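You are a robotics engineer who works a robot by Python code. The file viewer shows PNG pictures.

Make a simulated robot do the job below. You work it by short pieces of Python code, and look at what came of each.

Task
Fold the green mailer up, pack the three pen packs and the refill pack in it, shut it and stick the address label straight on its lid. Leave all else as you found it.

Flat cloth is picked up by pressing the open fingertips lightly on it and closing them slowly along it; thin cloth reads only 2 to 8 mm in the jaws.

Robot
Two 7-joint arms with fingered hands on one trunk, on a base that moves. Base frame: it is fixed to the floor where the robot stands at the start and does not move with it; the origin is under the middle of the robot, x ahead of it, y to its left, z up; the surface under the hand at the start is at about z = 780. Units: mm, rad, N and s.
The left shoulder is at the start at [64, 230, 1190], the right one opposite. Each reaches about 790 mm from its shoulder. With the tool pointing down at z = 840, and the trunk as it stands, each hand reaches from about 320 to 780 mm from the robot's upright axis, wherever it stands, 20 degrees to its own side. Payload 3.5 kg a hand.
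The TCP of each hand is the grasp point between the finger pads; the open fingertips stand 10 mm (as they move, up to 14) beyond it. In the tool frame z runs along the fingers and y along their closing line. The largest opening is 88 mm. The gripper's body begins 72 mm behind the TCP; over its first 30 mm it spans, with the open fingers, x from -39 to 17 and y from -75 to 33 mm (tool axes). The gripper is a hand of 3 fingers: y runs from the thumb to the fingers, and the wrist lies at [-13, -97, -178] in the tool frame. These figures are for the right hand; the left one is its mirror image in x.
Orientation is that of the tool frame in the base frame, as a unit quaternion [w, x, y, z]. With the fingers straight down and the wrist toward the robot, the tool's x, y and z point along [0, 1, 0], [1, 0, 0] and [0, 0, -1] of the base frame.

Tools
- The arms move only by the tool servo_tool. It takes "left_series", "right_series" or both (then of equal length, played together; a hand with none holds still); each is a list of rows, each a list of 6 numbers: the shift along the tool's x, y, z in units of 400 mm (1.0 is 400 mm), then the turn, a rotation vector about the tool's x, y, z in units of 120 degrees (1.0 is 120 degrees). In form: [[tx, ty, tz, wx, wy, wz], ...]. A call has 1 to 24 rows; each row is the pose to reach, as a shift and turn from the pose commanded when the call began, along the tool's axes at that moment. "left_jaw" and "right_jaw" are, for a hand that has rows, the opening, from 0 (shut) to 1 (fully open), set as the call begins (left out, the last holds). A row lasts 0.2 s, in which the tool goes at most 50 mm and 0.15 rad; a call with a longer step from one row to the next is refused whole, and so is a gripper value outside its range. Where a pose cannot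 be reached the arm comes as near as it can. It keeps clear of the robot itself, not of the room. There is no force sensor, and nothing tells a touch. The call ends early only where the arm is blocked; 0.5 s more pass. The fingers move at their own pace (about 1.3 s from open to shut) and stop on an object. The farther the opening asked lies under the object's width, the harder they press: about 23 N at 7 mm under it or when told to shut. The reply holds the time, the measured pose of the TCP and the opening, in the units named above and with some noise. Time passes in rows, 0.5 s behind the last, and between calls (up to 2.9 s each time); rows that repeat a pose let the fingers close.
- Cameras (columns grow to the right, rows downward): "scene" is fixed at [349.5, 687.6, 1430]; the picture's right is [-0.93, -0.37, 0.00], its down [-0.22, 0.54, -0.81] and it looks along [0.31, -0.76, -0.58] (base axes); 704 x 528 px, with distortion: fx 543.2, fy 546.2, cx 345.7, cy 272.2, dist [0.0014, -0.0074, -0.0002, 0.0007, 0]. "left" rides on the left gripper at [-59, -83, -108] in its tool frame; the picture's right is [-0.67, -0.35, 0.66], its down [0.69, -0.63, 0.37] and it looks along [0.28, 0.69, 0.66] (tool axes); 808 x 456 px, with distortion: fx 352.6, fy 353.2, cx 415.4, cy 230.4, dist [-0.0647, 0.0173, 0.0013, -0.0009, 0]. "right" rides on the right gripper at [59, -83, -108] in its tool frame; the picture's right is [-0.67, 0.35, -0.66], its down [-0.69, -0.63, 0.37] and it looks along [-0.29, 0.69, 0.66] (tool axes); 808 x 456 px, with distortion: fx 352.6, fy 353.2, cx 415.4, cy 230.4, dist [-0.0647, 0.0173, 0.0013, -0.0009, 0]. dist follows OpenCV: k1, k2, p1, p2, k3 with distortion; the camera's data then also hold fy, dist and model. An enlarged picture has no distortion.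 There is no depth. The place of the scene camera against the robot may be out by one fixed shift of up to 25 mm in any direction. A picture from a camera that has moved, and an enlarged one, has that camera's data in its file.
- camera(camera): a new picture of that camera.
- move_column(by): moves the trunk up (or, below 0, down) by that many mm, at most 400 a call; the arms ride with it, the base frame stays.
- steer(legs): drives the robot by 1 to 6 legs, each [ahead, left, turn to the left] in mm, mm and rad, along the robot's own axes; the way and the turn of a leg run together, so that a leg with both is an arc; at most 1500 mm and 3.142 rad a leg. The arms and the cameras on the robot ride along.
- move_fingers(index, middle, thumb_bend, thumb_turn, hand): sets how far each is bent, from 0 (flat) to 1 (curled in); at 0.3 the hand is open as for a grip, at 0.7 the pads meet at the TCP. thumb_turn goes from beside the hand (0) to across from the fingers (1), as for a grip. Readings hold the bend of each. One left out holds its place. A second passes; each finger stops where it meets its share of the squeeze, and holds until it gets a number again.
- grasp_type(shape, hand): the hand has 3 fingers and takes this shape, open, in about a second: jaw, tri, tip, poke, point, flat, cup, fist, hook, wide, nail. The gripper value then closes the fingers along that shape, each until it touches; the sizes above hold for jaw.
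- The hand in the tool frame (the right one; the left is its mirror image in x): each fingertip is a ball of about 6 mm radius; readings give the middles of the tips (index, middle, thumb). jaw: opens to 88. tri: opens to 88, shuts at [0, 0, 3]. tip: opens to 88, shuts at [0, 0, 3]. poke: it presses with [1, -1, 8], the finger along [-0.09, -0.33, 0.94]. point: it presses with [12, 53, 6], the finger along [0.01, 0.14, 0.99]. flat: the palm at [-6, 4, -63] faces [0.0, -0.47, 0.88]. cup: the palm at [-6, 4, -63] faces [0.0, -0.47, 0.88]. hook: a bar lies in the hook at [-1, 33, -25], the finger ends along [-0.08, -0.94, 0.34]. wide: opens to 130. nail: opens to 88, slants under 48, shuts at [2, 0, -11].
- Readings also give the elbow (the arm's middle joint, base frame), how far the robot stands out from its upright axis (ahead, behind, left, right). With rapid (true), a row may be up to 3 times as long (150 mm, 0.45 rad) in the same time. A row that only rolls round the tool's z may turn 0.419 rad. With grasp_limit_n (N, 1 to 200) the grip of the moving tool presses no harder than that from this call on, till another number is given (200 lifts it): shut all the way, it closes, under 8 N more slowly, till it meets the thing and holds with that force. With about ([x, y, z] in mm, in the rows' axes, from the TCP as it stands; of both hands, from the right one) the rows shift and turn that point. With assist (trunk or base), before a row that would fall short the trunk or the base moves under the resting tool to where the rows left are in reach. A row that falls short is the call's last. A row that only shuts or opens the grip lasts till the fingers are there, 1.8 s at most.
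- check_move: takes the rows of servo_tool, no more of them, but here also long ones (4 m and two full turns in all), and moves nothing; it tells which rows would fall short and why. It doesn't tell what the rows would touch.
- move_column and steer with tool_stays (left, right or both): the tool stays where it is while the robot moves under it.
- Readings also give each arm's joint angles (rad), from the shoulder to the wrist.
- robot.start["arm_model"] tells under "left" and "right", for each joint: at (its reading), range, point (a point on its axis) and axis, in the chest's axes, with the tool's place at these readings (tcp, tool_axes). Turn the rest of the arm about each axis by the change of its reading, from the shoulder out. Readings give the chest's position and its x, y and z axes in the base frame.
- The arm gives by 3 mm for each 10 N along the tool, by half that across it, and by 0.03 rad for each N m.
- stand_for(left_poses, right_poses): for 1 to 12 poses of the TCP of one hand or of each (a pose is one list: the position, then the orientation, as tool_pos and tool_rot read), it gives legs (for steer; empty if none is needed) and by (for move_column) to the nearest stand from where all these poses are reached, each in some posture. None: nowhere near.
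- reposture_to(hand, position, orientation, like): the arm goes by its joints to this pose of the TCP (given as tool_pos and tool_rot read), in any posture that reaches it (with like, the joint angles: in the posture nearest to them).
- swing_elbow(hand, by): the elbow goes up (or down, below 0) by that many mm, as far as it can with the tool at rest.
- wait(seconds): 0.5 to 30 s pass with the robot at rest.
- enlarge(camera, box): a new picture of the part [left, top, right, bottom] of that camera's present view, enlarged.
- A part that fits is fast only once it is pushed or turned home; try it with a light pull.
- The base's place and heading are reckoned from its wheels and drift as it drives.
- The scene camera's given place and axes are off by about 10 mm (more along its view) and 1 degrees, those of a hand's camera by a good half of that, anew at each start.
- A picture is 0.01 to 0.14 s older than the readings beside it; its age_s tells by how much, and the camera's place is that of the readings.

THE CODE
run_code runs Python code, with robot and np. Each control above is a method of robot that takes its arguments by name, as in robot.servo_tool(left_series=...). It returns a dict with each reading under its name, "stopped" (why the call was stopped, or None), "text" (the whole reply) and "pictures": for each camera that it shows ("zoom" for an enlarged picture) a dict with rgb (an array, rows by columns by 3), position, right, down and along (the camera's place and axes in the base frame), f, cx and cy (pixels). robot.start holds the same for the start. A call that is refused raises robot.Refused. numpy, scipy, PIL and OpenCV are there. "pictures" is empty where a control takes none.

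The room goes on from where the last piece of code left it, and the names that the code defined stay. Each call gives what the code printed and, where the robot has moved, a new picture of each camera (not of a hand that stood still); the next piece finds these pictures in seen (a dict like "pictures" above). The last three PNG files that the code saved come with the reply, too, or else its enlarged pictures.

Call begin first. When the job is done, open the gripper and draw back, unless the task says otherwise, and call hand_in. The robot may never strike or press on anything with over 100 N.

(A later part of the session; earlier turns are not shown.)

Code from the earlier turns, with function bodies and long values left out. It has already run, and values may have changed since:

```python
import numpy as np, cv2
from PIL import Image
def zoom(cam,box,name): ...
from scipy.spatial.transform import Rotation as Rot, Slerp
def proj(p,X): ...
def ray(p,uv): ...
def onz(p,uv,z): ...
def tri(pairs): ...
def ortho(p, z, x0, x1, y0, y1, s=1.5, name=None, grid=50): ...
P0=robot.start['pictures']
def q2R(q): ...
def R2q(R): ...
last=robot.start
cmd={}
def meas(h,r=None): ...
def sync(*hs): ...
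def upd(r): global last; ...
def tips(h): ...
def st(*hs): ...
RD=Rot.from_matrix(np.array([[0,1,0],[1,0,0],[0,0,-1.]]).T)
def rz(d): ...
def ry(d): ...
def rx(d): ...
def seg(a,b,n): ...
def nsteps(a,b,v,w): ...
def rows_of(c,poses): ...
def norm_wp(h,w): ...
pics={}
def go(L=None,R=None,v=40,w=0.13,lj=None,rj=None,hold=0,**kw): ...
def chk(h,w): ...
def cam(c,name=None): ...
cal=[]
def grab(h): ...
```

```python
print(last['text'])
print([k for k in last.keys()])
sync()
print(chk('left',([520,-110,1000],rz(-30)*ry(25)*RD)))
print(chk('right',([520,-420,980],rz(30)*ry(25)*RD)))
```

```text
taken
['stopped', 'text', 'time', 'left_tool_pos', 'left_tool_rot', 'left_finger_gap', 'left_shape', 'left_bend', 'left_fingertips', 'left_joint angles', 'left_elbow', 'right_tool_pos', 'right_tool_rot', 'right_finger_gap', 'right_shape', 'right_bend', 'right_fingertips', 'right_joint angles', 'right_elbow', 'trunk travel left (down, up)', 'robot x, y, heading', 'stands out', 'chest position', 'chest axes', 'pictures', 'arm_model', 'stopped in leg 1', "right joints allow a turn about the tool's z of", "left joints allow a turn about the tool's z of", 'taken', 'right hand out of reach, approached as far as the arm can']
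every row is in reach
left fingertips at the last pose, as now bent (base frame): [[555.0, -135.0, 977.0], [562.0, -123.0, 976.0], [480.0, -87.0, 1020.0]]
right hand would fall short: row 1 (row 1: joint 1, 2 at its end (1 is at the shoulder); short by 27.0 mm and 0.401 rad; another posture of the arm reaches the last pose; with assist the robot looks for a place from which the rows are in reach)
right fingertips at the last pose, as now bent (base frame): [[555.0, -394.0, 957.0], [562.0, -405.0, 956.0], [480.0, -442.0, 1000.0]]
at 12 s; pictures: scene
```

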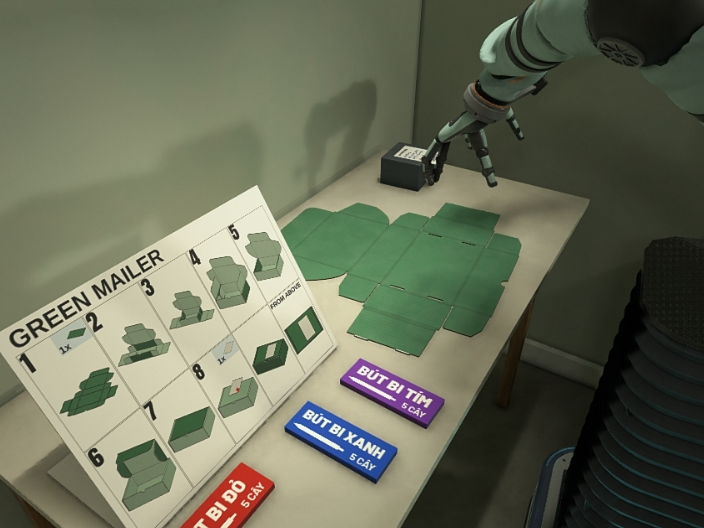

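```python
AM=robot.start['arm_model']
def chest(r=None):
    r=r or last
    return np.array(r['chest position'],float), np.array(r['chest axes'],float).T
def rotm(a,t):
    K=np.array([[0,-a[2],a[1]],[a[2],0,-a[0]],[-a[1],a[0],0]]); return np.eye(3)+np.sin(t)*K+(1-np.cos(t))*K@K
_AM={h:dict(at=np.array(m['at']),pt=np.array(m['point']),ax=np.array(m['axis'])/np.linalg.norm(m['axis'],axis=1,keepdims=True),tcp=np.array(m['tcp']),R=Rot.from_matrix(np.array(m['tool_axes']).T).as_matrix(),lim=np.array(m['range'])) for h,m in AM.items()}
def fk(h,q,ch=None):
    m=_AM[h]; cp,cR=ch or chest()
    R=cR.copy(); t=cp.copy(); P=[];A=[]
    for i in range(7):
        P.append(R@m['pt'][i]+t); A.append(R@m['ax'][i])
        Ri=rotm(m['ax'][i],q[i]-m['at'][i]); t=t+R@(m['pt'][i]-Ri@m['pt'][i]); R=R@Ri
    return R@m['tcp']+t, R@m['R'], np.array(P), np.array(A)
def ik(h,p,R,q0,ch=None,it=80,center=0.0):
    m=_AM[h]; q=np.array(q0,float); Rm=R.as_matrix(); lo,hi=m['lim'].T; mid=(lo+hi)/2
    for k in range(it):
        x,Rx,P,A=fk(h,q,ch)
        e=np.r_[(np.array(p)-x)/300,Rot.from_matrix(Rm@Rx.T).as_rotvec()]
        J=np.vstack([np.cross(A,x-P).T/300,A.T])
        Jp=J.T@np.linalg.inv(J@J.T+1e-3*np.eye(6)); dq=Jp@e
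        if center and k<it-10:
            s=(q-mid)/((hi-lo)/2); dq+=(np.eye(7)-np.linalg.pinv(J)@J)@(-center*s**5)
        n=np.abs(dq).max()
        if n>0.3: dq*=0.3/n
        q=np.clip(q+dq,lo,hi)
        if n<1e-4: break
    x,Rx,P,A=fk(h,q,ch)
    err=np.linalg.norm(x-p)+300*Rot.from_matrix(Rm@Rx.T).magnitude()
    return q,err,float(np.minimum(q-lo,hi-q).min()),P
def iks(h,p,R,n=25,ch=None,show=True):
    m=_AM[h]; lo,hi=m['lim'].T; rng=np.random.default_rng(0); out=[]
    for i in range(n):
        q,e,mg,P=ik(h,p,R,rng.uniform(lo,hi),ch,center=0.3)
        if e<2 and not any(np.abs(q-o[0]).max()<0.5 for o in out): out.append((q,mg,P))
    out.sort(key=lambda o:-o[1])
    if show:
        for q,mg,P in out: print('  ',q.round(2),'margin',round(mg,2),'elbow',P[3].round(0),'wrist',P[5].round(0))
    return out
for h in ('left','right'):
    x,Rx,P,A=fk(h,last[h+'_joint angles']); print(h,x-meas(h)[0],np.degrees((Rot.from_matrix(Rx)*meas(h)[1].inv()).as_rotvec()),P[3],last[h+'_elbow'])
    print(meas(h)[1].inv().apply(P-x).round(0)); print(meas(h)[1].inv().apply(A).round(2))
for yaw in (0,45,90):
    print('right yaw',yaw); iks('right',[520,-400,800],rz(yaw)*RD)
print('left'); iks('left',[520,-150,800],rz(-45)*RD)
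_upd0=upd
def upd(r):
    global last
    last={**last,**{k:v for k,v in r.items() if k!='pictures'}}
    short=[k for k in r if 'out of reach' in k or 'fell short' in k or 'blocked' in k]
    if short and not r.get('stopped'): r['stopped']='; '.join(short)
    if r.get('stopped'): print('STOPPED:',r['stopped'])
    return r
```

```text
left [-2.868  0.631  2.806] [-0.059 -0.032  0.12 ] [ 323.903  177.035 1351.719] [322.4, 176.6, 1354.8]
[[ -15. -448.   -8.]
 [  47. -447.  -36.]
 [ 102. -408.  -95.]
 [ 215. -293. -234.]
 [ 158. -216. -228.]
 [  13.  -97. -178.]
 [  13.  -64. -134.]]
[[-0.95  0.21  0.23]
 [-0.31 -0.64 -0.71]
 [-0.61 -0.43  0.66]
 [ 0.55  0.36  0.75]
 [ 0.75 -0.61 -0.26]
 [ 0.58  0.22 -0.79]
 [-0.   -0.6  -0.8 ]]
right [-1.711  0.927  3.463] [-0.129 -0.305  0.046] [ 230.511 -591.848 1284.773] [229.8, -593.0, 1285.8]
[[ 137. -459.  -38.]
 [  77. -489.  -42.]
 [   6. -456.  -88.]
 [-146. -352. -195.]
 [-117. -260. -199.]
 [ -12.  -98. -177.]
 [ -12.  -64. -134.]]
[[-0.95 -0.21 -0.22]
 [ 0.3  -0.49 -0.82]
 [-0.78  0.37 -0.51]
 [ 0.47 -0.19 -0.86]
 [ 0.54  0.84  0.11]
 [-0.45  0.89 -0.05]
 [-0.    0.61  0.8 ]]
right yaw 0
   [ 0.53  0.69 -0.54  1.8   0.82 -1.47  1.12] margin 0.71 elbow [ 186. -572.  948.] wrist [ 423. -413.  978.]
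   [ 0.92  1.01 -1.16  1.82  0.86 -1.18  1.52] margin 0.69 elbow [ 241. -619. 1058.] wrist [ 423. -413.  978.]
   [ 0.44 -0.25  0.34  1.8   2.51  1.65  2.33] margin 0.15 elbow [ 163. -331.  886.] wrist [ 423. -413.  978.]
   [ 1.35  1.05 -1.75  1.83 -2.86  0.95 -1.8 ] margin 0.0 elbow [ 286. -604. 1143.] wrist [ 423. -413.  978.]
right yaw 45
   [ 0.49  0.49 -0.15  1.6   1.33 -1.55 -0.08] margin 0.89 elbow [ 184. -531.  919.] wrist [ 460. -477.  978.]
   [ 1.07  1.1  -1.34  1.63  1.57 -0.59  0.04] margin 0.89 elbow [ 249. -629. 1100.] wrist [ 460. -477.  978.]
   [ 0.61  0.82 -0.56  1.61 -2.32  1.16  2.51] margin 0.49 elbow [ 200. -600.  984.] wrist [ 460. -477.  978.]
   [ 1.66  0.99 -2.24  1.62  0.08  0.03  1.64] margin 0.32 elbow [ 310. -576. 1202.] wrist [ 460. -477.  978.]
   [ 1.69  0.97 -2.29  1.62 -2.23 -0.05 -2.26] margin 0.27 elbow [ 314. -570. 1207.] wrist [ 460. -477.  978.]
   [ 0.76 -0.31  0.85  1.62  2.44  2.12  1.08] margin 0.09 elbow [ 231. -312.  928.] wrist [ 460. -477.  978.]
right yaw 90
   [ 1.05  0.91 -1.13  1.22 -1.49  1.25  1.41] margin 1.19 elbow [ 276. -591. 1067.] wrist [ 533. -497.  978.]
   [ 0.77  0.65 -0.45  1.21  1.98 -1.74 -0.79] margin 0.88 elbow [ 251. -553.  984.] wrist [ 533. -497.  978.]
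   [ 1.47  0.93 -1.92  1.22 -0.66  0.92  1.17] margin 0.64 elbow [ 315. -569. 1151.] wrist [ 533. -497.  978.]
   [ 1.51 -0.19  2.01  1.22  1.41  2.18 -0.11] margin 0.21 elbow [ 341. -307. 1078.] wrist [ 533. -497.  978.]
   [ 1.48 -0.2   1.95  1.22 -0.13 -2.22 -1.68] margin 0.2 elbow [ 338. -306. 1070.] wrist [ 533. -497.  978.]
   [ 1.72  0.76 -2.47  1.21 -2.61 -0.9  -1.92] margin 0.09 elbow [ 345. -517. 1194.] wrist [ 533. -497.  978.]
left
   [ 1.18  0.71 -1.38  1.67  1.01 -0.89  0.96] margin 0.85 elbow [ 358.  182. 1063.] wrist [460. -73. 978.]
   [ 0.67  0.36 -0.61  1.65  0.96 -1.41  0.51] margin 0.77 elbow [269. 135. 926.] wrist [460. -73. 978.]
   [ 1.49  0.71 -1.8   1.66 -2.58  0.63 -2.19] margin 0.29 elbow [ 386.  155. 1136.] wrist [460. -73. 978.]
   [ 0.49 -0.31  0.07  1.63  2.68  1.71  2.  ] margin 0.09 elbow [188. -30. 897.] wrist [460. -73. 978.]
at 12 s; pictures: none, as the robot has not moved
```

```python
def repo(h,p,R,like):
    q,e,mg,P=ik(h,p,R,like,center=0.1)
    print('ik',q.round(2),round(e,1),round(mg,2))
    try:
        r=upd(robot.reposture_to(hand=h,position=[float(x) for x in p],orientation=R2q(R),like=[float(x) for x in q]))
    except robot.Refused as ex:
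        print('refused',ex); return False
    sync(h); return True
repo('right',[450,-450,1020],rz(30)*RD,[1.07,1.1,-1.34,1.63,1.2,-0.9,0.5])
repo('left',[450,-80,1020],rz(-30)*RD,[1.18,0.71,-1.38,1.67,1.01,-0.89,0.96])
st(); print(last['text'])
```

```text
ik [ 1.23  1.66 -1.07  2.16  1.8  -0.96  0.57] 0.0 0.35
ik [ 1.49  1.16 -1.18  2.3   1.5  -1.43  1.52] 0.0 0.22
left pos [ 450.9  -80.3 1020.7] err [0. 0. 0.] rerr [0. 0. 0.] gap 87.8 bend [0.3, 0.3, 0.3, 0.97] 
   q [1.494, 1.173, -1.173, 2.313, 1.515, -1.438, 1.529] elbow [327.6, 265.1, 1207.2]
right pos [ 449.8 -450.8 1019.6] err [0.1 0.1 0. ] rerr [0. 0. 0.] gap 87.9 bend [0.3, 0.3, 0.3, 0.97] 
   q [1.213, 1.66, -1.038, 2.171, 1.801, -0.976, 0.576] elbow [142.8, -683.9, 1227.2]
time: 19.4
left_tool_pos: [450.9, -80.3, 1020.7]
left_tool_rot: [0.0, 0.866, 0.5, 0.001]
left_finger_gap: 87.8
left_shape: jaw
left_bend: [0.3, 0.3, 0.3, 0.97]
left_fingertips: [[-4.9, 48.5, 1.9], [8.8, 50.2, 2.4], [0.2, -49.5, 1.3]]
left_joint angles: [1.494, 1.173, -1.173, 2.313, 1.515, -1.438, 1.529]
left_elbow: [327.6, 265.1, 1207.2]
right_tool_pos: [449.8, -450.8, 1019.6]
right_tool_rot: [-0.002, 0.499, 0.866, 0.0]
right_finger_gap: 87.9
right_shape: jaw
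right_bend: [0.3, 0.3, 0.3, 0.97]
right_fingertips: [[4.9, 48.7, 1.9], [-9.0, 49.5, 2.9], [0.6, -50.8, 0.8]]
right_joint angles: [1.213, 1.66, -1.038, 2.171, 1.801, -0.976, 0.576]
right_elbow: [142.8, -683.9, 1227.2]
trunk travel left (down, up): [-239.0, 216.0]
robot x, y, heading: [13.9, -159.8, -0.063]
stands out: [516.0, 244.0, 503.0, 591.0]
chest position: [22.8, -159.2, 1163.0]
chest axes: [[0.9903, -0.0598, -0.1258], [0.0603, 0.9982, 0.0005], [0.1255, -0.0081, 0.9921]]
at 19 s; pictures: scene, right, left
```

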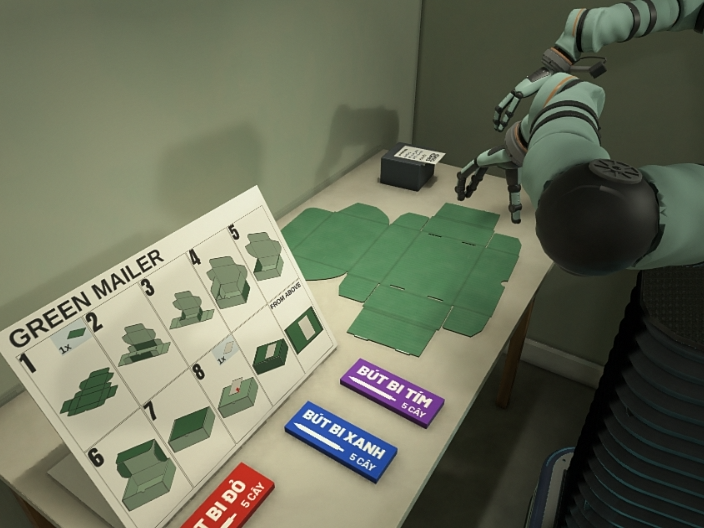

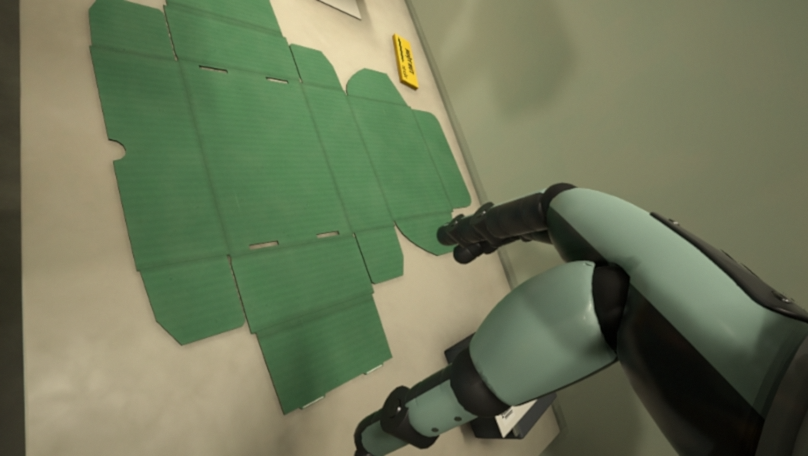

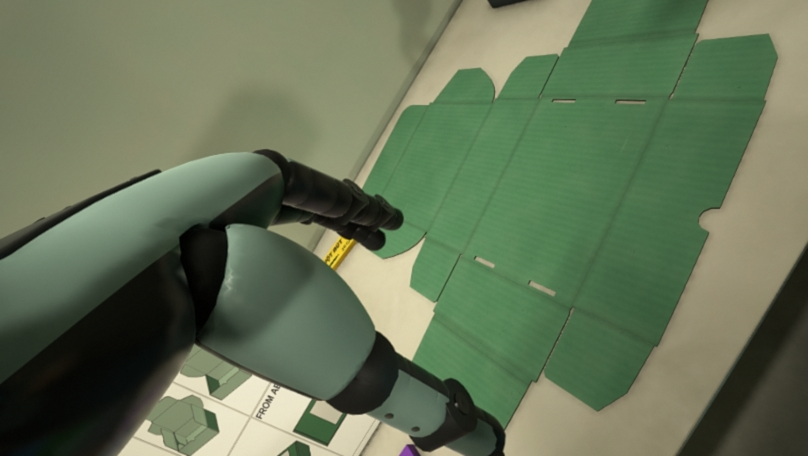

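```python
def both(): grab('left');grab('right')
both()
go(L=([520,-110,950],rz(-30)*ry(25)*RD),R=([520,-420,950],rz(30)*ry(25)*RD)); both()
go(L=([560,-90,930],rz(-70)*ry(10)*RD),R=([540,-440,930],rz(65)*ry(10)*RD)); both(); st()
go(L=([540,-130,880],rz(-25)*ry(5)*RD),R=([520,-400,880],rz(20)*ry(5)*RD)); both()
go(L=([480,-130,900],rz(0)*ry(0)*RD),R=([480,-380,900],rz(-10)*ry(0)*RD)); both(); st()
go(L=([620,-150,920],rz(-20)*ry(20)*RD),R=([620,-380,920],rz(15)*ry(20)*RD)); both(); st()
```

```text
left pos [558.9 -90.1 928.8] err [-1.1 -0.1 -1.2] rerr [0.  0.1 0.1] gap 87.8 bend [0.3, 0.3, 0.3, 0.97] 
   q [1.299, 0.829, -1.061, 1.534, 1.887, -1.356, 0.134] elbow [366.0, 201.2, 1117.7]
right pos [ 540.6 -439.8  930.8] err [0.6 0.2 0.8] rerr [-0.3  0.1 -0.1] gap 87.9 bend [0.3, 0.3, 0.3, 0.97] 
   q [1.178, 1.119, -0.998, 1.497, 2.124, -1.375, -0.26] elbow [264.3, -622.2, 1133.4]
left pos [ 477.5 -129.2  899.8] err [-2.5  0.8 -0.2] rerr [ 0.1  0.2 -0.1] gap 87.8 bend [0.3, 0.3, 0.3, 0.97] 
   q [1.283, 0.714, -1.269, 2.058, 1.283, -1.953, 2.276] elbow [371.4, 169.3, 1093.2]
right pos [ 481.4 -378.9  901.6] err [1.4 1.1 1.6] rerr [-0.3 -0.2 -0.1] gap 87.9 bend [0.3, 0.3, 0.3, 0.97] 
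   q [1.105, 1.115, -1.143, 2.162, 1.171, -1.665, 1.979] elbow [251.5, -627.1, 1113.6]
left pos [ 621.7 -148.3  919.3] err [ 1.7  1.7 -0.7] rerr [-0.   0.2 -0.1] gap 87.8 bend [0.3, 0.3, 0.3, 0.97] 
   q [1.449, 0.452, -1.07, 1.047, 1.649, -1.621, 1.047] elbow [391.2, 82.8, 1116.5]
right pos [ 622.2 -379.2  920.5] err [2.2 0.8 0.5] rerr [-0.2  0.1 -0.5] gap 87.9 bend [0.3, 0.3, 0.3, 0.97] 
   q [1.37, 0.75, -1.077, 1.141, 1.749, -1.541, 0.789] elbow [336.4, -530.7, 1128.7]
at 29 s; pictures: scene, right, left
```

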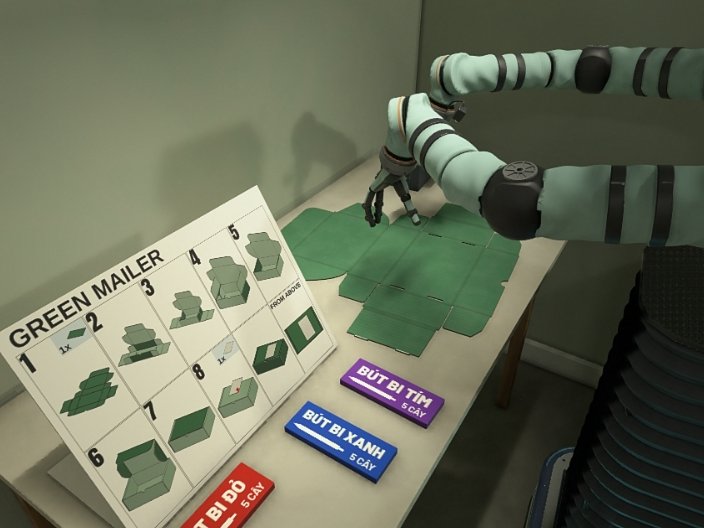

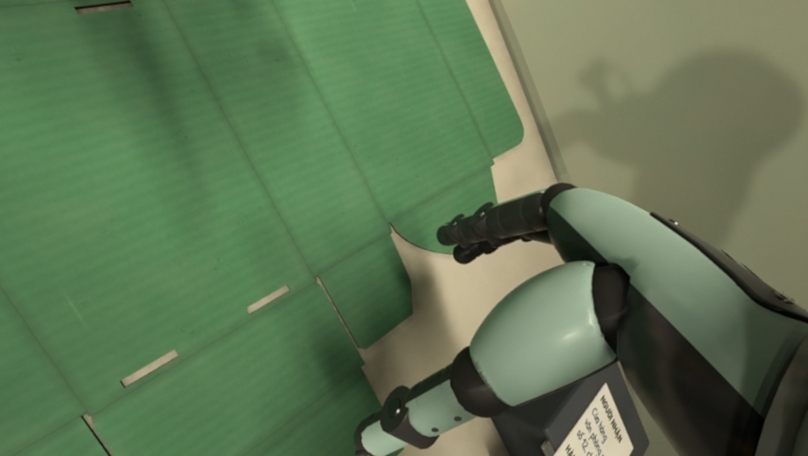

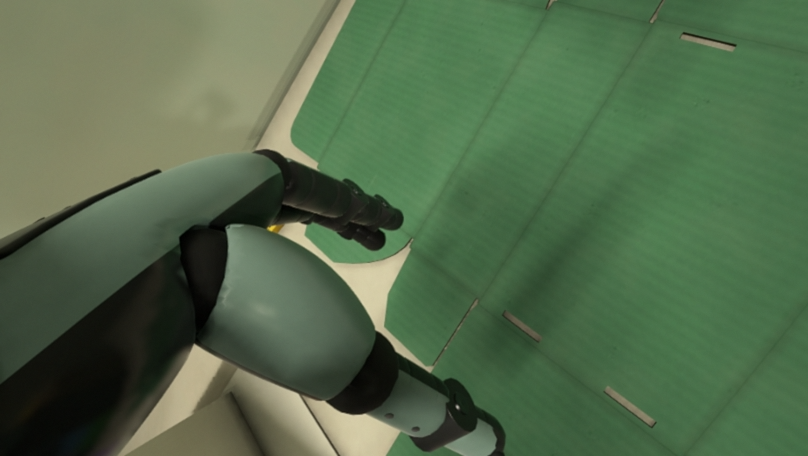

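```python
from scipy.optimize import least_squares
def green(p):
    im=p['rgb'].astype(np.float32); g=(im[...,1]-im[...,0])/(im[...,1]+im[...,0]+20)
    return np.clip(g/0.2,0,1).astype(np.float32)
def patch(p,g,c,z,half,s=3):
    n=int(2*half*s); a=(np.arange(n)+.5)/s-half
    X=np.stack(list(np.meshgrid(c[0]-a,c[1]-a,indexing='ij'))+[np.full((n,n),z)],-1)
    uv=proj(p,X).astype(np.float32)
    return cv2.remap(g,uv[...,0],uv[...,1],cv2.INTER_LINEAR,borderValue=-1)
feats=[(502,35),(640,25),(433,-50),(418,-75),(410,-240),(398,-400),(408,-421),(464,-514),(599,-524),(505,-357),(583,-362),(523,-137),(600,-143),(670,-441),(695,-370),(712,-150),(802,-439),(833,-95),(698,-72),(644,-68),(617,-437),(490,-50),(905,-372),(918,-180),(838,-375),(853,-165)]
G=[green(p) for p in cal]
def inimg(p,c,z):
    u,v=proj(p,[c[0],c[1],z]); return 15<u<793 and 15<v<441
def handmask(p,uv):
    u,v=uv
    if p['hand']=='left': u=830-u
    return (u>415 and v>165) or (u>335 and v>375)
def match_all(camf,feats,z,sr):
    obs=[]
    for j,c in enumerate(feats):
        vis=[i for i,p in enumerate(cal) if inimg(camf(p),c,z) and not handmask(p,proj(camf(p),[c[0],c[1],z]))]
        if len(vis)<3: continue
        def score(i):
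            d=np.array([c[0],c[1],z])-cal[i]['position']; return np.linalg.norm(d)**2/abs(d[2])
        vis=[i for i in vis if patch(camf(cal[i]),G[i],c,z,20).min()>=0]
        if len(vis)<3: continue
        ref=min(vis,key=score); T=patch(camf(cal[ref]),G[ref],c,z,20)
        for i in vis:
            I=np.clip(patch(camf(cal[i]),G[i],c,z,20+sr),0,1); M=cv2.matchTemplate(I,T,cv2.TM_CCOEFF_NORMED)
            a,b=np.unravel_index(M.argmax(),M.shape)
            if M.max()<0.85 or a in(0,M.shape[0]-1) or b in (0,M.shape[1]-1): continue
            da=0.5*(M[a-1,b]-M[a+1,b])/(M[a-1,b]-2*M[a,b]+M[a+1,b]); db=0.5*(M[a,b-1]-M[a,b+1])/(M[a,b-1]-2*M[a,b]+M[a,b+1])
            X=[c[0]-((a+da)/3-sr),c[1]-((b+db)/3-sr),z]
            obs.append((i,j,proj(camf(cal[i]),X)))
    return obs
obs=match_all(lambda p:p,feats,783,18); print(len(obs))
CAL={'left':np.zeros(6),'right':np.zeros(6),'scene':np.zeros(6)}
def corr(p,x):
    B=np.stack([p['right'],p['down'],p['along']],1); B2=B@Rot.from_rotvec(x[3:]/1000).as_matrix()
    q=dict(p); q['position']=p['position']+B@x[:3]; q['right'],q['down'],q['along']=B2.T; return q
def ba(obs):
    nf=len(feats)
    def res(x):
        cs=[corr(p,x[0:6] if p['hand']=='left' else x[6:12]) for p in cal]; F=x[13:].reshape(-1,2)
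        r=[proj(cs[i],[*F[j],x[12]])-uv for i,j,uv in obs]
        return np.r_[np.ravel(r),x[:12]/np.array([6,6,6,10,10,10]*2),(F-np.array(feats)).ravel()/100]
    x0=np.r_[CAL['left'],CAL['right'],783,np.ravel(feats)]
    s=least_squares(res,x0,loss='soft_l1'); r=s.fun[:2*len(obs)].reshape(-1,2)
    print('rms',np.sqrt((r**2).mean()),'L',s.x[:6],'R',s.x[6:12],'z',s.x[12])
    print([ (i,round(float(np.sqrt((r[[k for k,o in enumerate(obs) if o[0]==i]]**2).mean())),1)) for i in range(len(cal))])
    CAL['left']=s.x[:6];CAL['right']=s.x[6:12]; return s
s=ba(obs)
obs=match_all(lambda p:corr(p,CAL[p['hand']]),feats,s.x[12],6); print(len(obs)); s=ba(obs)
```

```text
147
rms 0.6362906958434247 L [ 2.213 -1.433 12.993  3.279  0.556  3.405] R [-6.313 -8.509 -3.592 -5.031  2.02   4.611] z 782.0310049152749
[(0, 0.5), (1, 0.5), (2, 0.8), (3, 0.5), (4, 0.5), (5, 0.4), (6, 0.5), (7, 0.5), (8, 0.7), (9, 0.6), (10, 1.1), (11, 0.6), (12, 0.7), (13, 1.1), (14, 0.4), (15, 0.9)]
138
rms 0.5920597745249493 L [ 2.452 -0.759 13.479  4.093  0.497  2.311] R [-6.125 -8.973 -3.683 -6.099  1.604  3.885] z 781.8108439067144
[(0, 0.4), (1, 0.5), (2, 0.7), (3, 0.5), (4, 0.3), (5, 0.4), (6, 0.5), (7, 0.5), (8, 0.6), (9, 0.5), (10, 1.1), (11, 0.6), (12, 0.6), (13, 1.2), (14, 0.3), (15, 0.9)]
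at 29 s; pictures: none, as the robot has not moved
```

```python
FX=s.x[13:].reshape(-1,2); ZB=s.x[12]
def C(p,h=None): return corr(p,CAL[h or p['hand']])
def circ(im,p,X,rad,col):
    uv=proj(p,X); r=p['f']*rad/np.linalg.norm(np.array(X)-p['position'])
    cv2.circle(im,(int(uv[0]*16),int(uv[1]*16)),int(r*16),col,1,cv2.LINE_AA,4)
ims=[]
for p in cal[-2:]:
    im=p['rgb'].copy()
    for t in tips(p['hand']): circ(im,p,t,6,(255,0,0)); circ(im,C(p),t,6,(0,255,255))
    ims.append(cv2.resize(im[180:456,300:540],None,fx=2.5,fy=2.5))
Image.fromarray(np.hstack(ims)).save('a.png')
# mosaic
acc=None
for p in cal:
    q=C(p); m=np.ones((456,808),np.float32)
    if p['hand']=='left': m[140:,:420]=0; m[365:,:520]=0
    else: m[170:,420:]=0; m[375:,340:]=0
    m=cv2.GaussianBlur(cv2.erode(m,np.ones((9,9))),(0,0),3); m[:3]=0;m[-3:]=0;m[:,:3]=0;m[:,-3:]=0
    im=ortho(q,ZB,380,940,-550,60,2,None,0).astype(np.float32)
    w=ortho({**q,'rgb':m},ZB,380,940,-550,60,2,None,0).clip(0,1)
    xs=940-(np.arange(1120)+.5)/2; ys=60-(np.arange(1220)+.5)/2
    d2=(xs[:,None]-q['position'][0])**2+(ys[None]-q['position'][1])**2+(q['position'][2]-ZB)**2
    w=(w>0.9)*(1e5/d2)**5
    acc=(im*w[...,None],w) if acc is None else (acc[0]+im*w[...,None],acc[1]+w)
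mos=(acc[0]/(acc[1][...,None]+1e-12)).astype(np.uint8); Image.fromarray(mos).save('b.png')
```

```text
at 29 s; pictures: a.png, b.png
```

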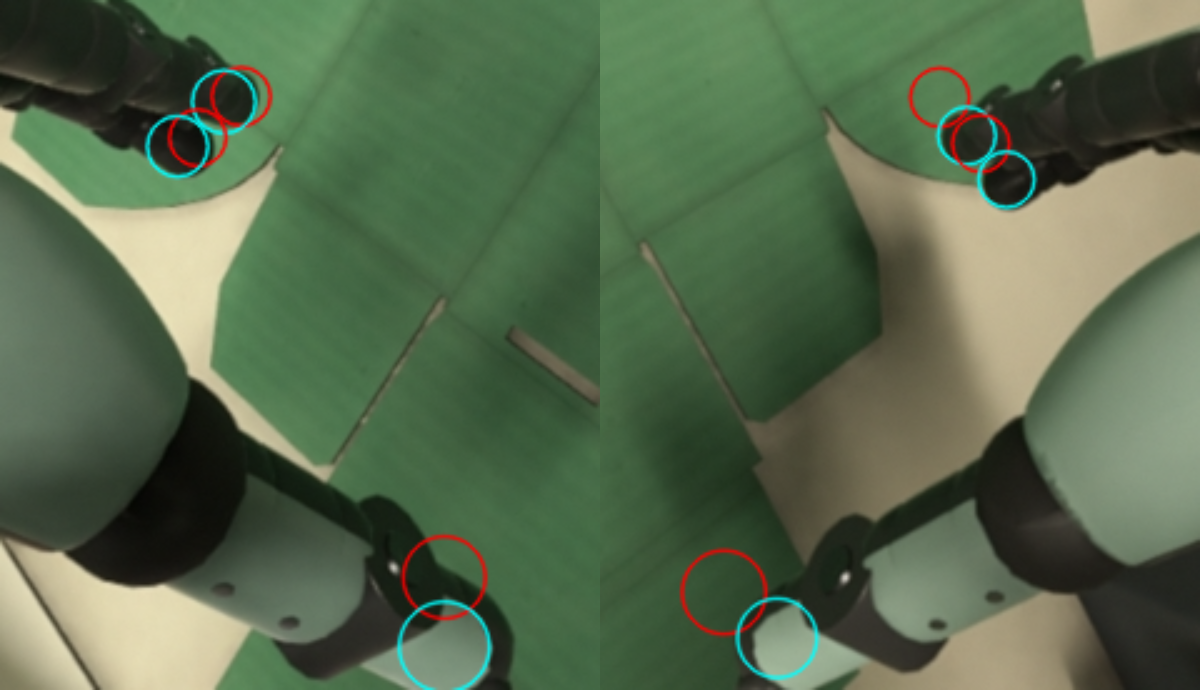

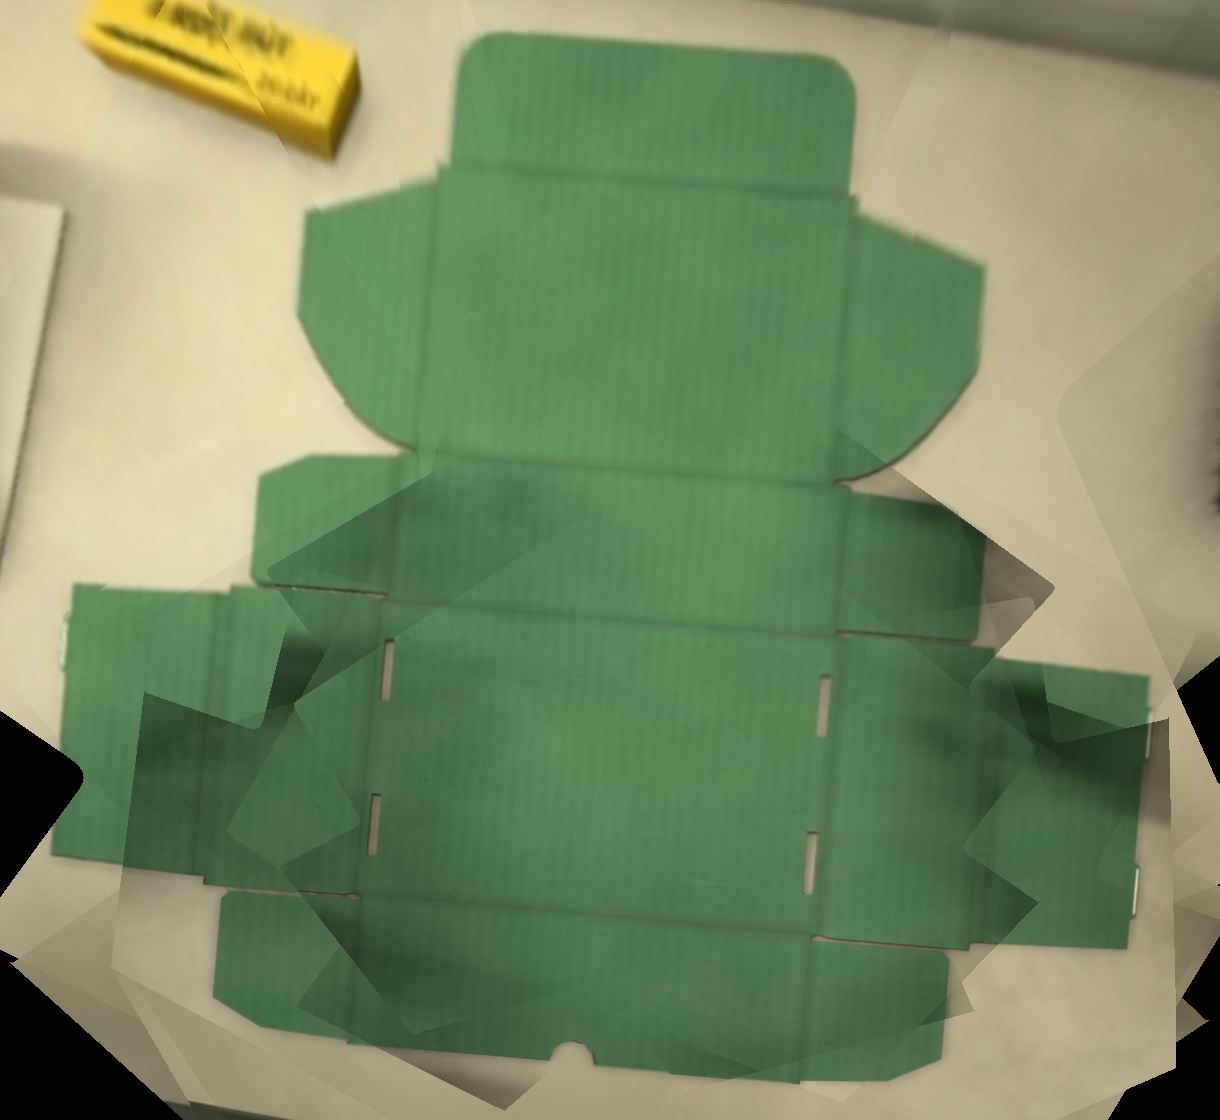

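```python
BOX=dict(c=np.array([557.0,-239.5,0]),a=-4.85)
def B(u,v,z): return BOX['c']+rz(BOX['a']).apply([u,v,z])
def Bi(X): return rz(-BOX['a']).apply(np.array(X)-BOX['c'])
def O(yaw=0,pitch=0,roll=0): return rz(BOX['a']+yaw)*ry(pitch)*rx(roll)*RD
def shape(h,s):
    r=upd(robot.grasp_type(shape=s,hand=h)); return r
def fing(h,**k):
    return upd(robot.move_fingers(hand=h,**k))
def jaw(h,g,n=1,**kw):
    return go(**{('L' if h=='left' else 'R'):(None,None),('lj' if h=='left' else 'rj'):g},hold=n-1,**kw)
def zoomat(c,X,halfmm,name=None):
    p=robot.camera(camera=c)['pictures'][c]; q=C(p,c); uv=proj(q,X); hw=q['f']*halfmm/((np.array(X)-q['position'])@q['along'])
    H,W=p['rgb'].shape[:2]; hh=hw*H/W
    hw=min(hw,W/2);hh=min(hh,H/2)
    u=np.clip(uv[0],hw,W-hw); v=np.clip(uv[1],hh,H-hh)
    z=robot.enlarge(camera=c,box=[int(u-hw),int(v-hh),int(u+hw),int(v+hh)])['pictures']['zoom']
    if name: Image.fromarray(z['rgb']).save(name)
    return C(z,c)
go(L=([400,0,900],rz(-10)*RD),R=([560,-280,1000],rz(-12)*rx(25)*RD))
shape('right','nail'); print(last['right_fingertips'],last['right_bend'],last['right_finger_gap'])
ims=[]
for g in (1,0.52,0.3,0.0):
    jaw('right',g,3); print(g,last['right_fingertips'],last['right_bend'],last['right_finger_gap'])
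    z=zoomat('scene',meas('right')[0]+[0,0,30],105); ims.append(z['rgb'][:520])
Image.fromarray(np.vstack([np.hstack(ims[:2]),np.hstack(ims[2:])])).save('a.png')
```

```text
[[-0.2, 49.4, 2.3], [-7.4, -2.9, -38.5], [0.6, -50.8, 0.8]] [0.3, 0.92, 0.33, 0.97] 88.0
1 [[-0.2, 49.4, 2.3], [-7.2, -2.6, -39.2], [0.6, -50.8, 0.8]] [0.3, 0.93, 0.33, 0.97] 88.0
0.52 [[0.2, 28.3, -11.0], [-6.9, -2.1, -40.5], [-0.6, -28.7, -11.7]] [0.56, 0.93, 0.38, 1.0] 44.2
0.3 [[2.2, 18.4, -10.6], [-6.9, -2.1, -40.5], [1.7, -19.6, -12.2]] [0.7, 0.93, 0.5, 1.0] 26.9
0.0 [[3.7, 2.7, -10.6], [-7.0, -3.2, -43.3], [1.8, -4.9, -12.2]] [0.77, 0.95, 0.55, 1.0] 0.0
at 40 s; pictures: scene, right, left, a.png
```

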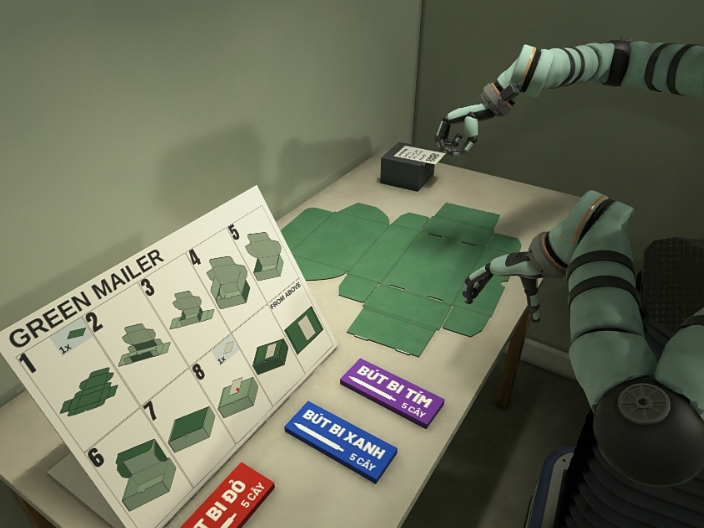

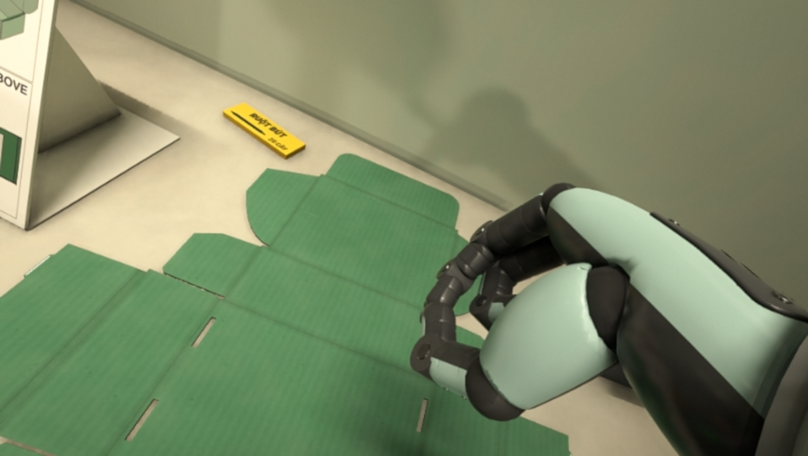

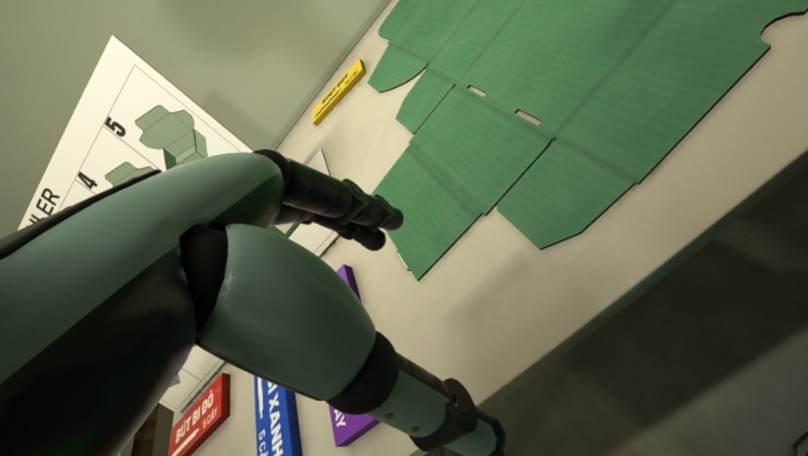

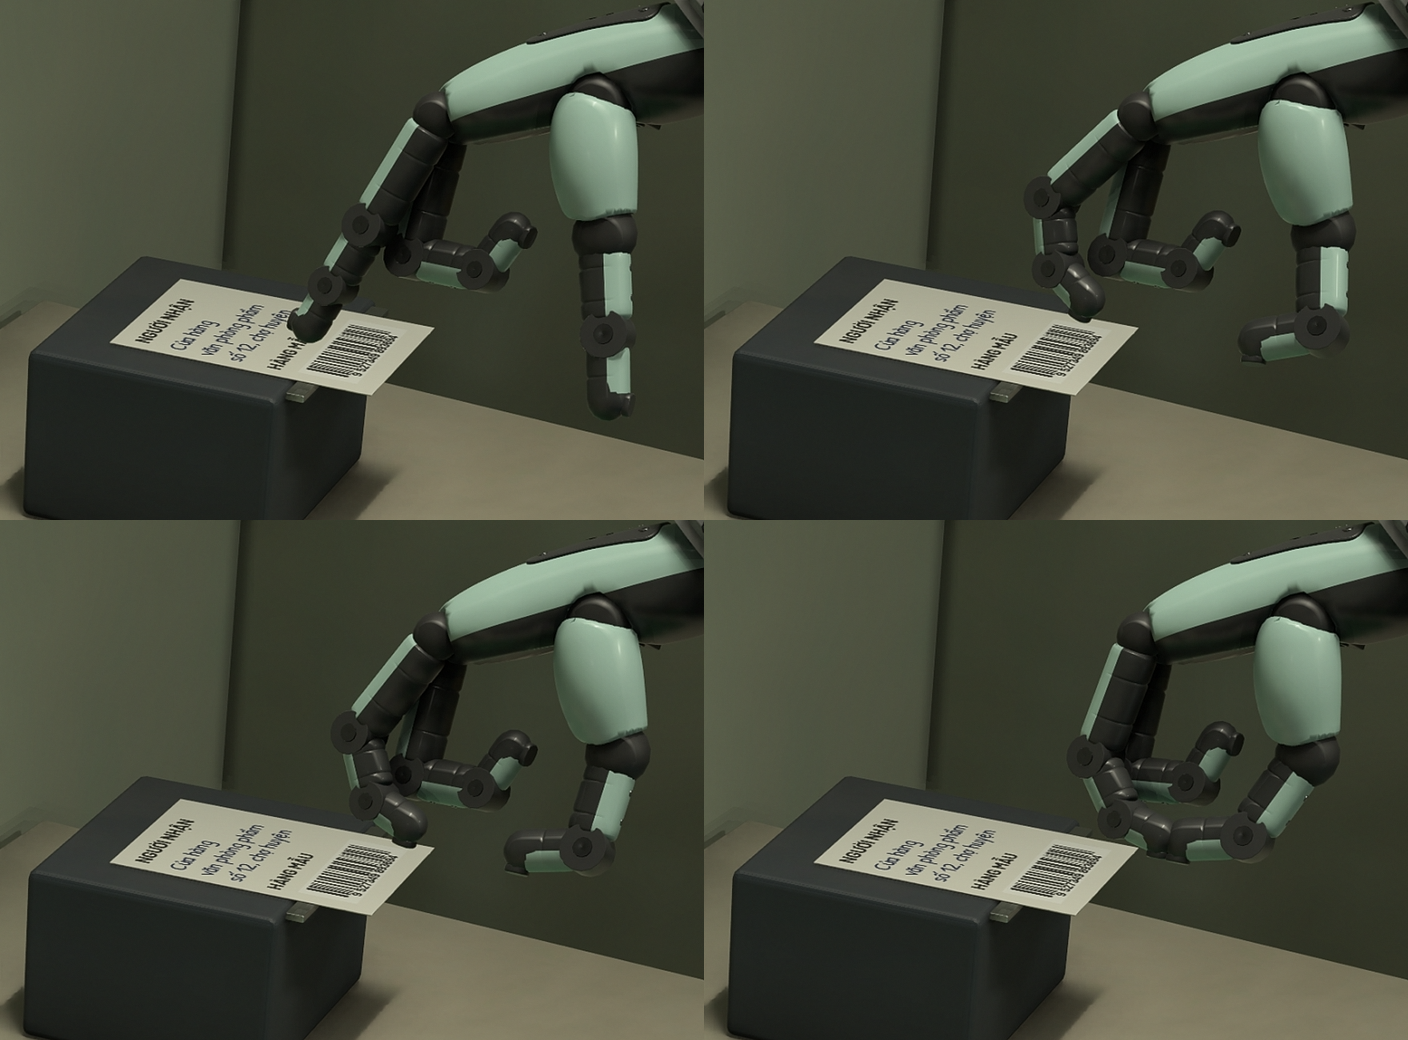

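```python
gm=green({'rgb':mos})
def mospatch(c,half,s=3):
    n=int(2*half*s); a=(np.arange(n)+.5)/s-half
    xs,ys=np.meshgrid(c[0]-a,c[1]-a,indexing='ij')
    return cv2.remap(gm,((60-ys)*2-.5).astype(np.float32),((940-xs)*2-.5).astype(np.float32),cv2.INTER_LINEAR)
zs=robot.enlarge(camera='scene',box=[270,180,540,380])['pictures']['zoom']
S=P0['scene']; gs=green(S)
sobs=[]
for it,sr in enumerate((35,6)):
    q=C(S,'scene'); sobs=[]
    for c in FX:
        T=mospatch(c,18); I=np.clip(patch(q,gs,c,ZB,18+sr),0,1); M=cv2.matchTemplate(I,T,cv2.TM_CCOEFF_NORMED)
        a,b=np.unravel_index(M.argmax(),M.shape)
        if M.max()<0.85 or a in(0,M.shape[0]-1) or b in (0,M.shape[1]-1): continue
        sobs.append((np.r_[c,ZB],proj(q,[c[0]-(a/3-sr),c[1]-(b/3-sr),ZB])))
    f=lambda x:np.r_[np.ravel([proj(corr(S,x),X)-uv for X,uv in sobs]),x/np.array([15,15,20,17,17,17])*0.5]
    s2=least_squares(f,CAL['scene'],loss='soft_l1'); CAL['scene']=s2.x; print(len(sobs),s2.x,np.sqrt((s2.fun**2).mean()))
ims=[];SH={}
for sname,g in (('poke',None),('point',None),('flat',None),('wide',None),('hook',None),('jaw',0.0)):
    shape('right',sname)
    if g is not None: jaw('right',g,3)
    print(sname,last['right_fingertips'],last['right_bend'])
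    z=zoomat('scene',meas('right')[0]+[0,0,40],125); im=z['rgb'].copy()
    for t in tips('right'): circ(im,z,t,6,(0,255,255))
    SH[sname]=(z,tips('right'),meas('right'))
    ims.append(cv2.resize(im[:520],None,fx=.8,fy=.8))
Image.fromarray(np.vstack([np.hstack(ims[:3]),np.hstack(ims[3:])])).save('a.png')
```

```text
23 [-21.1     2.627   7.222   1.327  -7.12    0.439] 4.970232028138603
21 [-21.494   2.947   4.591   1.409  -7.391  -0.696] 0.2705788900692166
poke [[2.2, 6.4, 4.6], [-8.2, -2.7, -37.2], [10.6, 3.0, -31.2]] [0.67, 0.91, 1.0, 0.92]
point [[11.7, 55.4, -1.1], [-7.7, -7.0, -42.6], [15.5, 27.7, -22.4]] [0.26, 0.96, 0.98, 0.59]
flat [[9.8, 77.7, -19.0], [-8.6, 85.0, -12.0], [33.6, 47.4, -38.7]] [0.03, 0.04, 0.34, 0.21]
wide [[4.6, 70.0, -12.1], [-9.7, 71.8, -11.0], [9.5, -60.9, -6.1]] [0.13, 0.15, 0.02, 0.77]
hook [[6.5, 30.0, -11.7], [-9.0, 32.0, -7.8], [42.4, 41.5, -36.5]] [0.56, 0.5, 0.73, 0.14]
jaw [[4.9, -0.8, 1.4], [-10.2, -1.5, 1.9], [-2.3, 1.2, 0.4]] [0.72, 0.72, 0.75, 1.0]
at 52 s; pictures: scene, a.png
```

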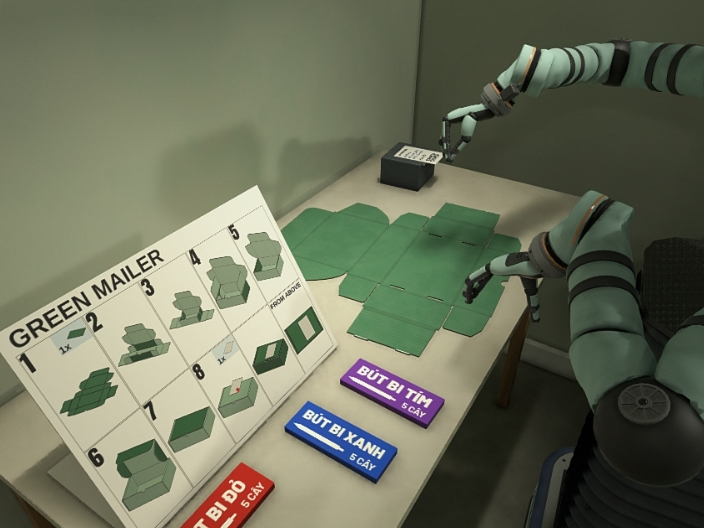

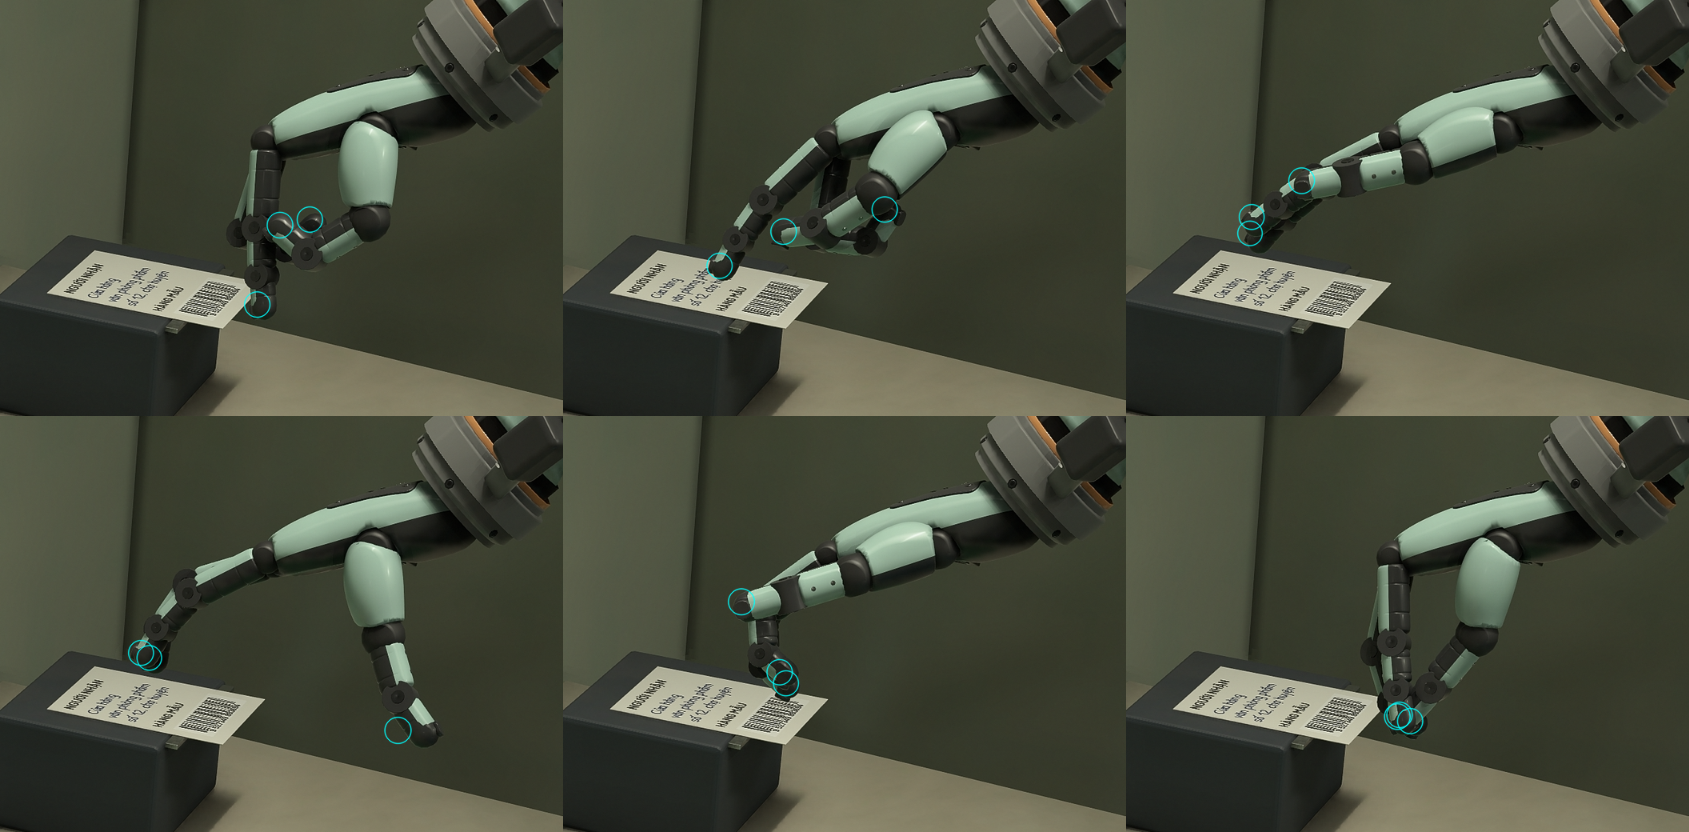

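```python
def thumbnail(h):
    shape(h,'nail'); jaw(h,0.5,3); fing(h,index=1.0); upd(robot.wait(seconds=0.5))
def snap(h='right'):
    print(last[h+'_fingertips'],last[h+'_bend'])
    z=zoomat('scene',meas(h)[0]+[0,0,30],105); im=z['rgb'].copy()
    for t in tips(h): circ(im,z,t,6,(0,255,255))
    return cv2.resize(im[:520],None,fx=.8,fy=.8)
ims=[]
thumbnail('right'); ims.append(snap())
fing('right',index=0.0); upd(robot.wait(seconds=0.7)); ims.append(snap())
fing('right',index=0.5,middle=0.5,thumb_bend=0.3); upd(robot.wait(seconds=0.7)); ims.append(snap())
fing('right',index=0.7,middle=0.7,thumb_bend=0.0); upd(robot.wait(seconds=0.7)); ims.append(snap())
fing('right',index=0.85,middle=0.85,thumb_bend=0.15); upd(robot.wait(seconds=0.7)); ims.append(snap())
fing('right',index=0.15,middle=0.15,thumb_bend=0.85); upd(robot.wait(seconds=0.7)); ims.append(snap())
Image.fromarray(np.vstack([np.hstack(ims[:3]),np.hstack(ims[3:])])).save('a.png')
for i in range(4):
    upd(robot.wait(seconds=0.5)); print(last['right_tool_pos'],last['left_tool_pos'],last['chest position'])
```

```text
[[4.2, -8.6, -36.7], [-8.3, -3.4, -38.5], [1.0, -28.1, -10.9]] [0.92, 0.93, 0.38, 1.0]
[[5.7, 35.6, -4.4], [-8.3, -3.4, -38.5], [1.0, -28.1, -10.9]] [0.46, 0.93, 0.38, 1.0]
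[[5.2, 28.6, 3.5], [-8.4, 19.9, -4.0], [-17.1, -46.8, -1.3]] [0.5, 0.62, 0.33, 1.0]
[[5.3, 6.2, 3.8], [-9.4, 5.9, 2.8], [-19.7, -59.6, -7.2]] [0.69, 0.7, 0.08, 1.0]
[[3.2, -11.9, -14.7], [-8.1, -11.2, -22.8], [-19.6, -56.8, -5.4]] [0.82, 0.85, 0.12, 1.0]
[[7.1, 60.3, -4.1], [-10.2, 60.6, 0.1], [-1.1, 17.0, -10.0]] [0.21, 0.23, 0.91, 0.99]
[562.0, -280.5, 1001.7] [398.7, 0.5, 897.5] [24.4, -158.2, 1160.3]
[562.0, -280.5, 1001.7] [398.7, 0.5, 897.5] [24.4, -158.2, 1160.3]
[562.0, -280.5, 1001.7] [398.7, 0.5, 897.5] [24.4, -158.2, 1160.3]
[562.0, -280.5, 1001.7] [398.7, 0.5, 897.5] [24.4, -158.2, 1160.3]
at 68 s; pictures: scene, right, a.png
```

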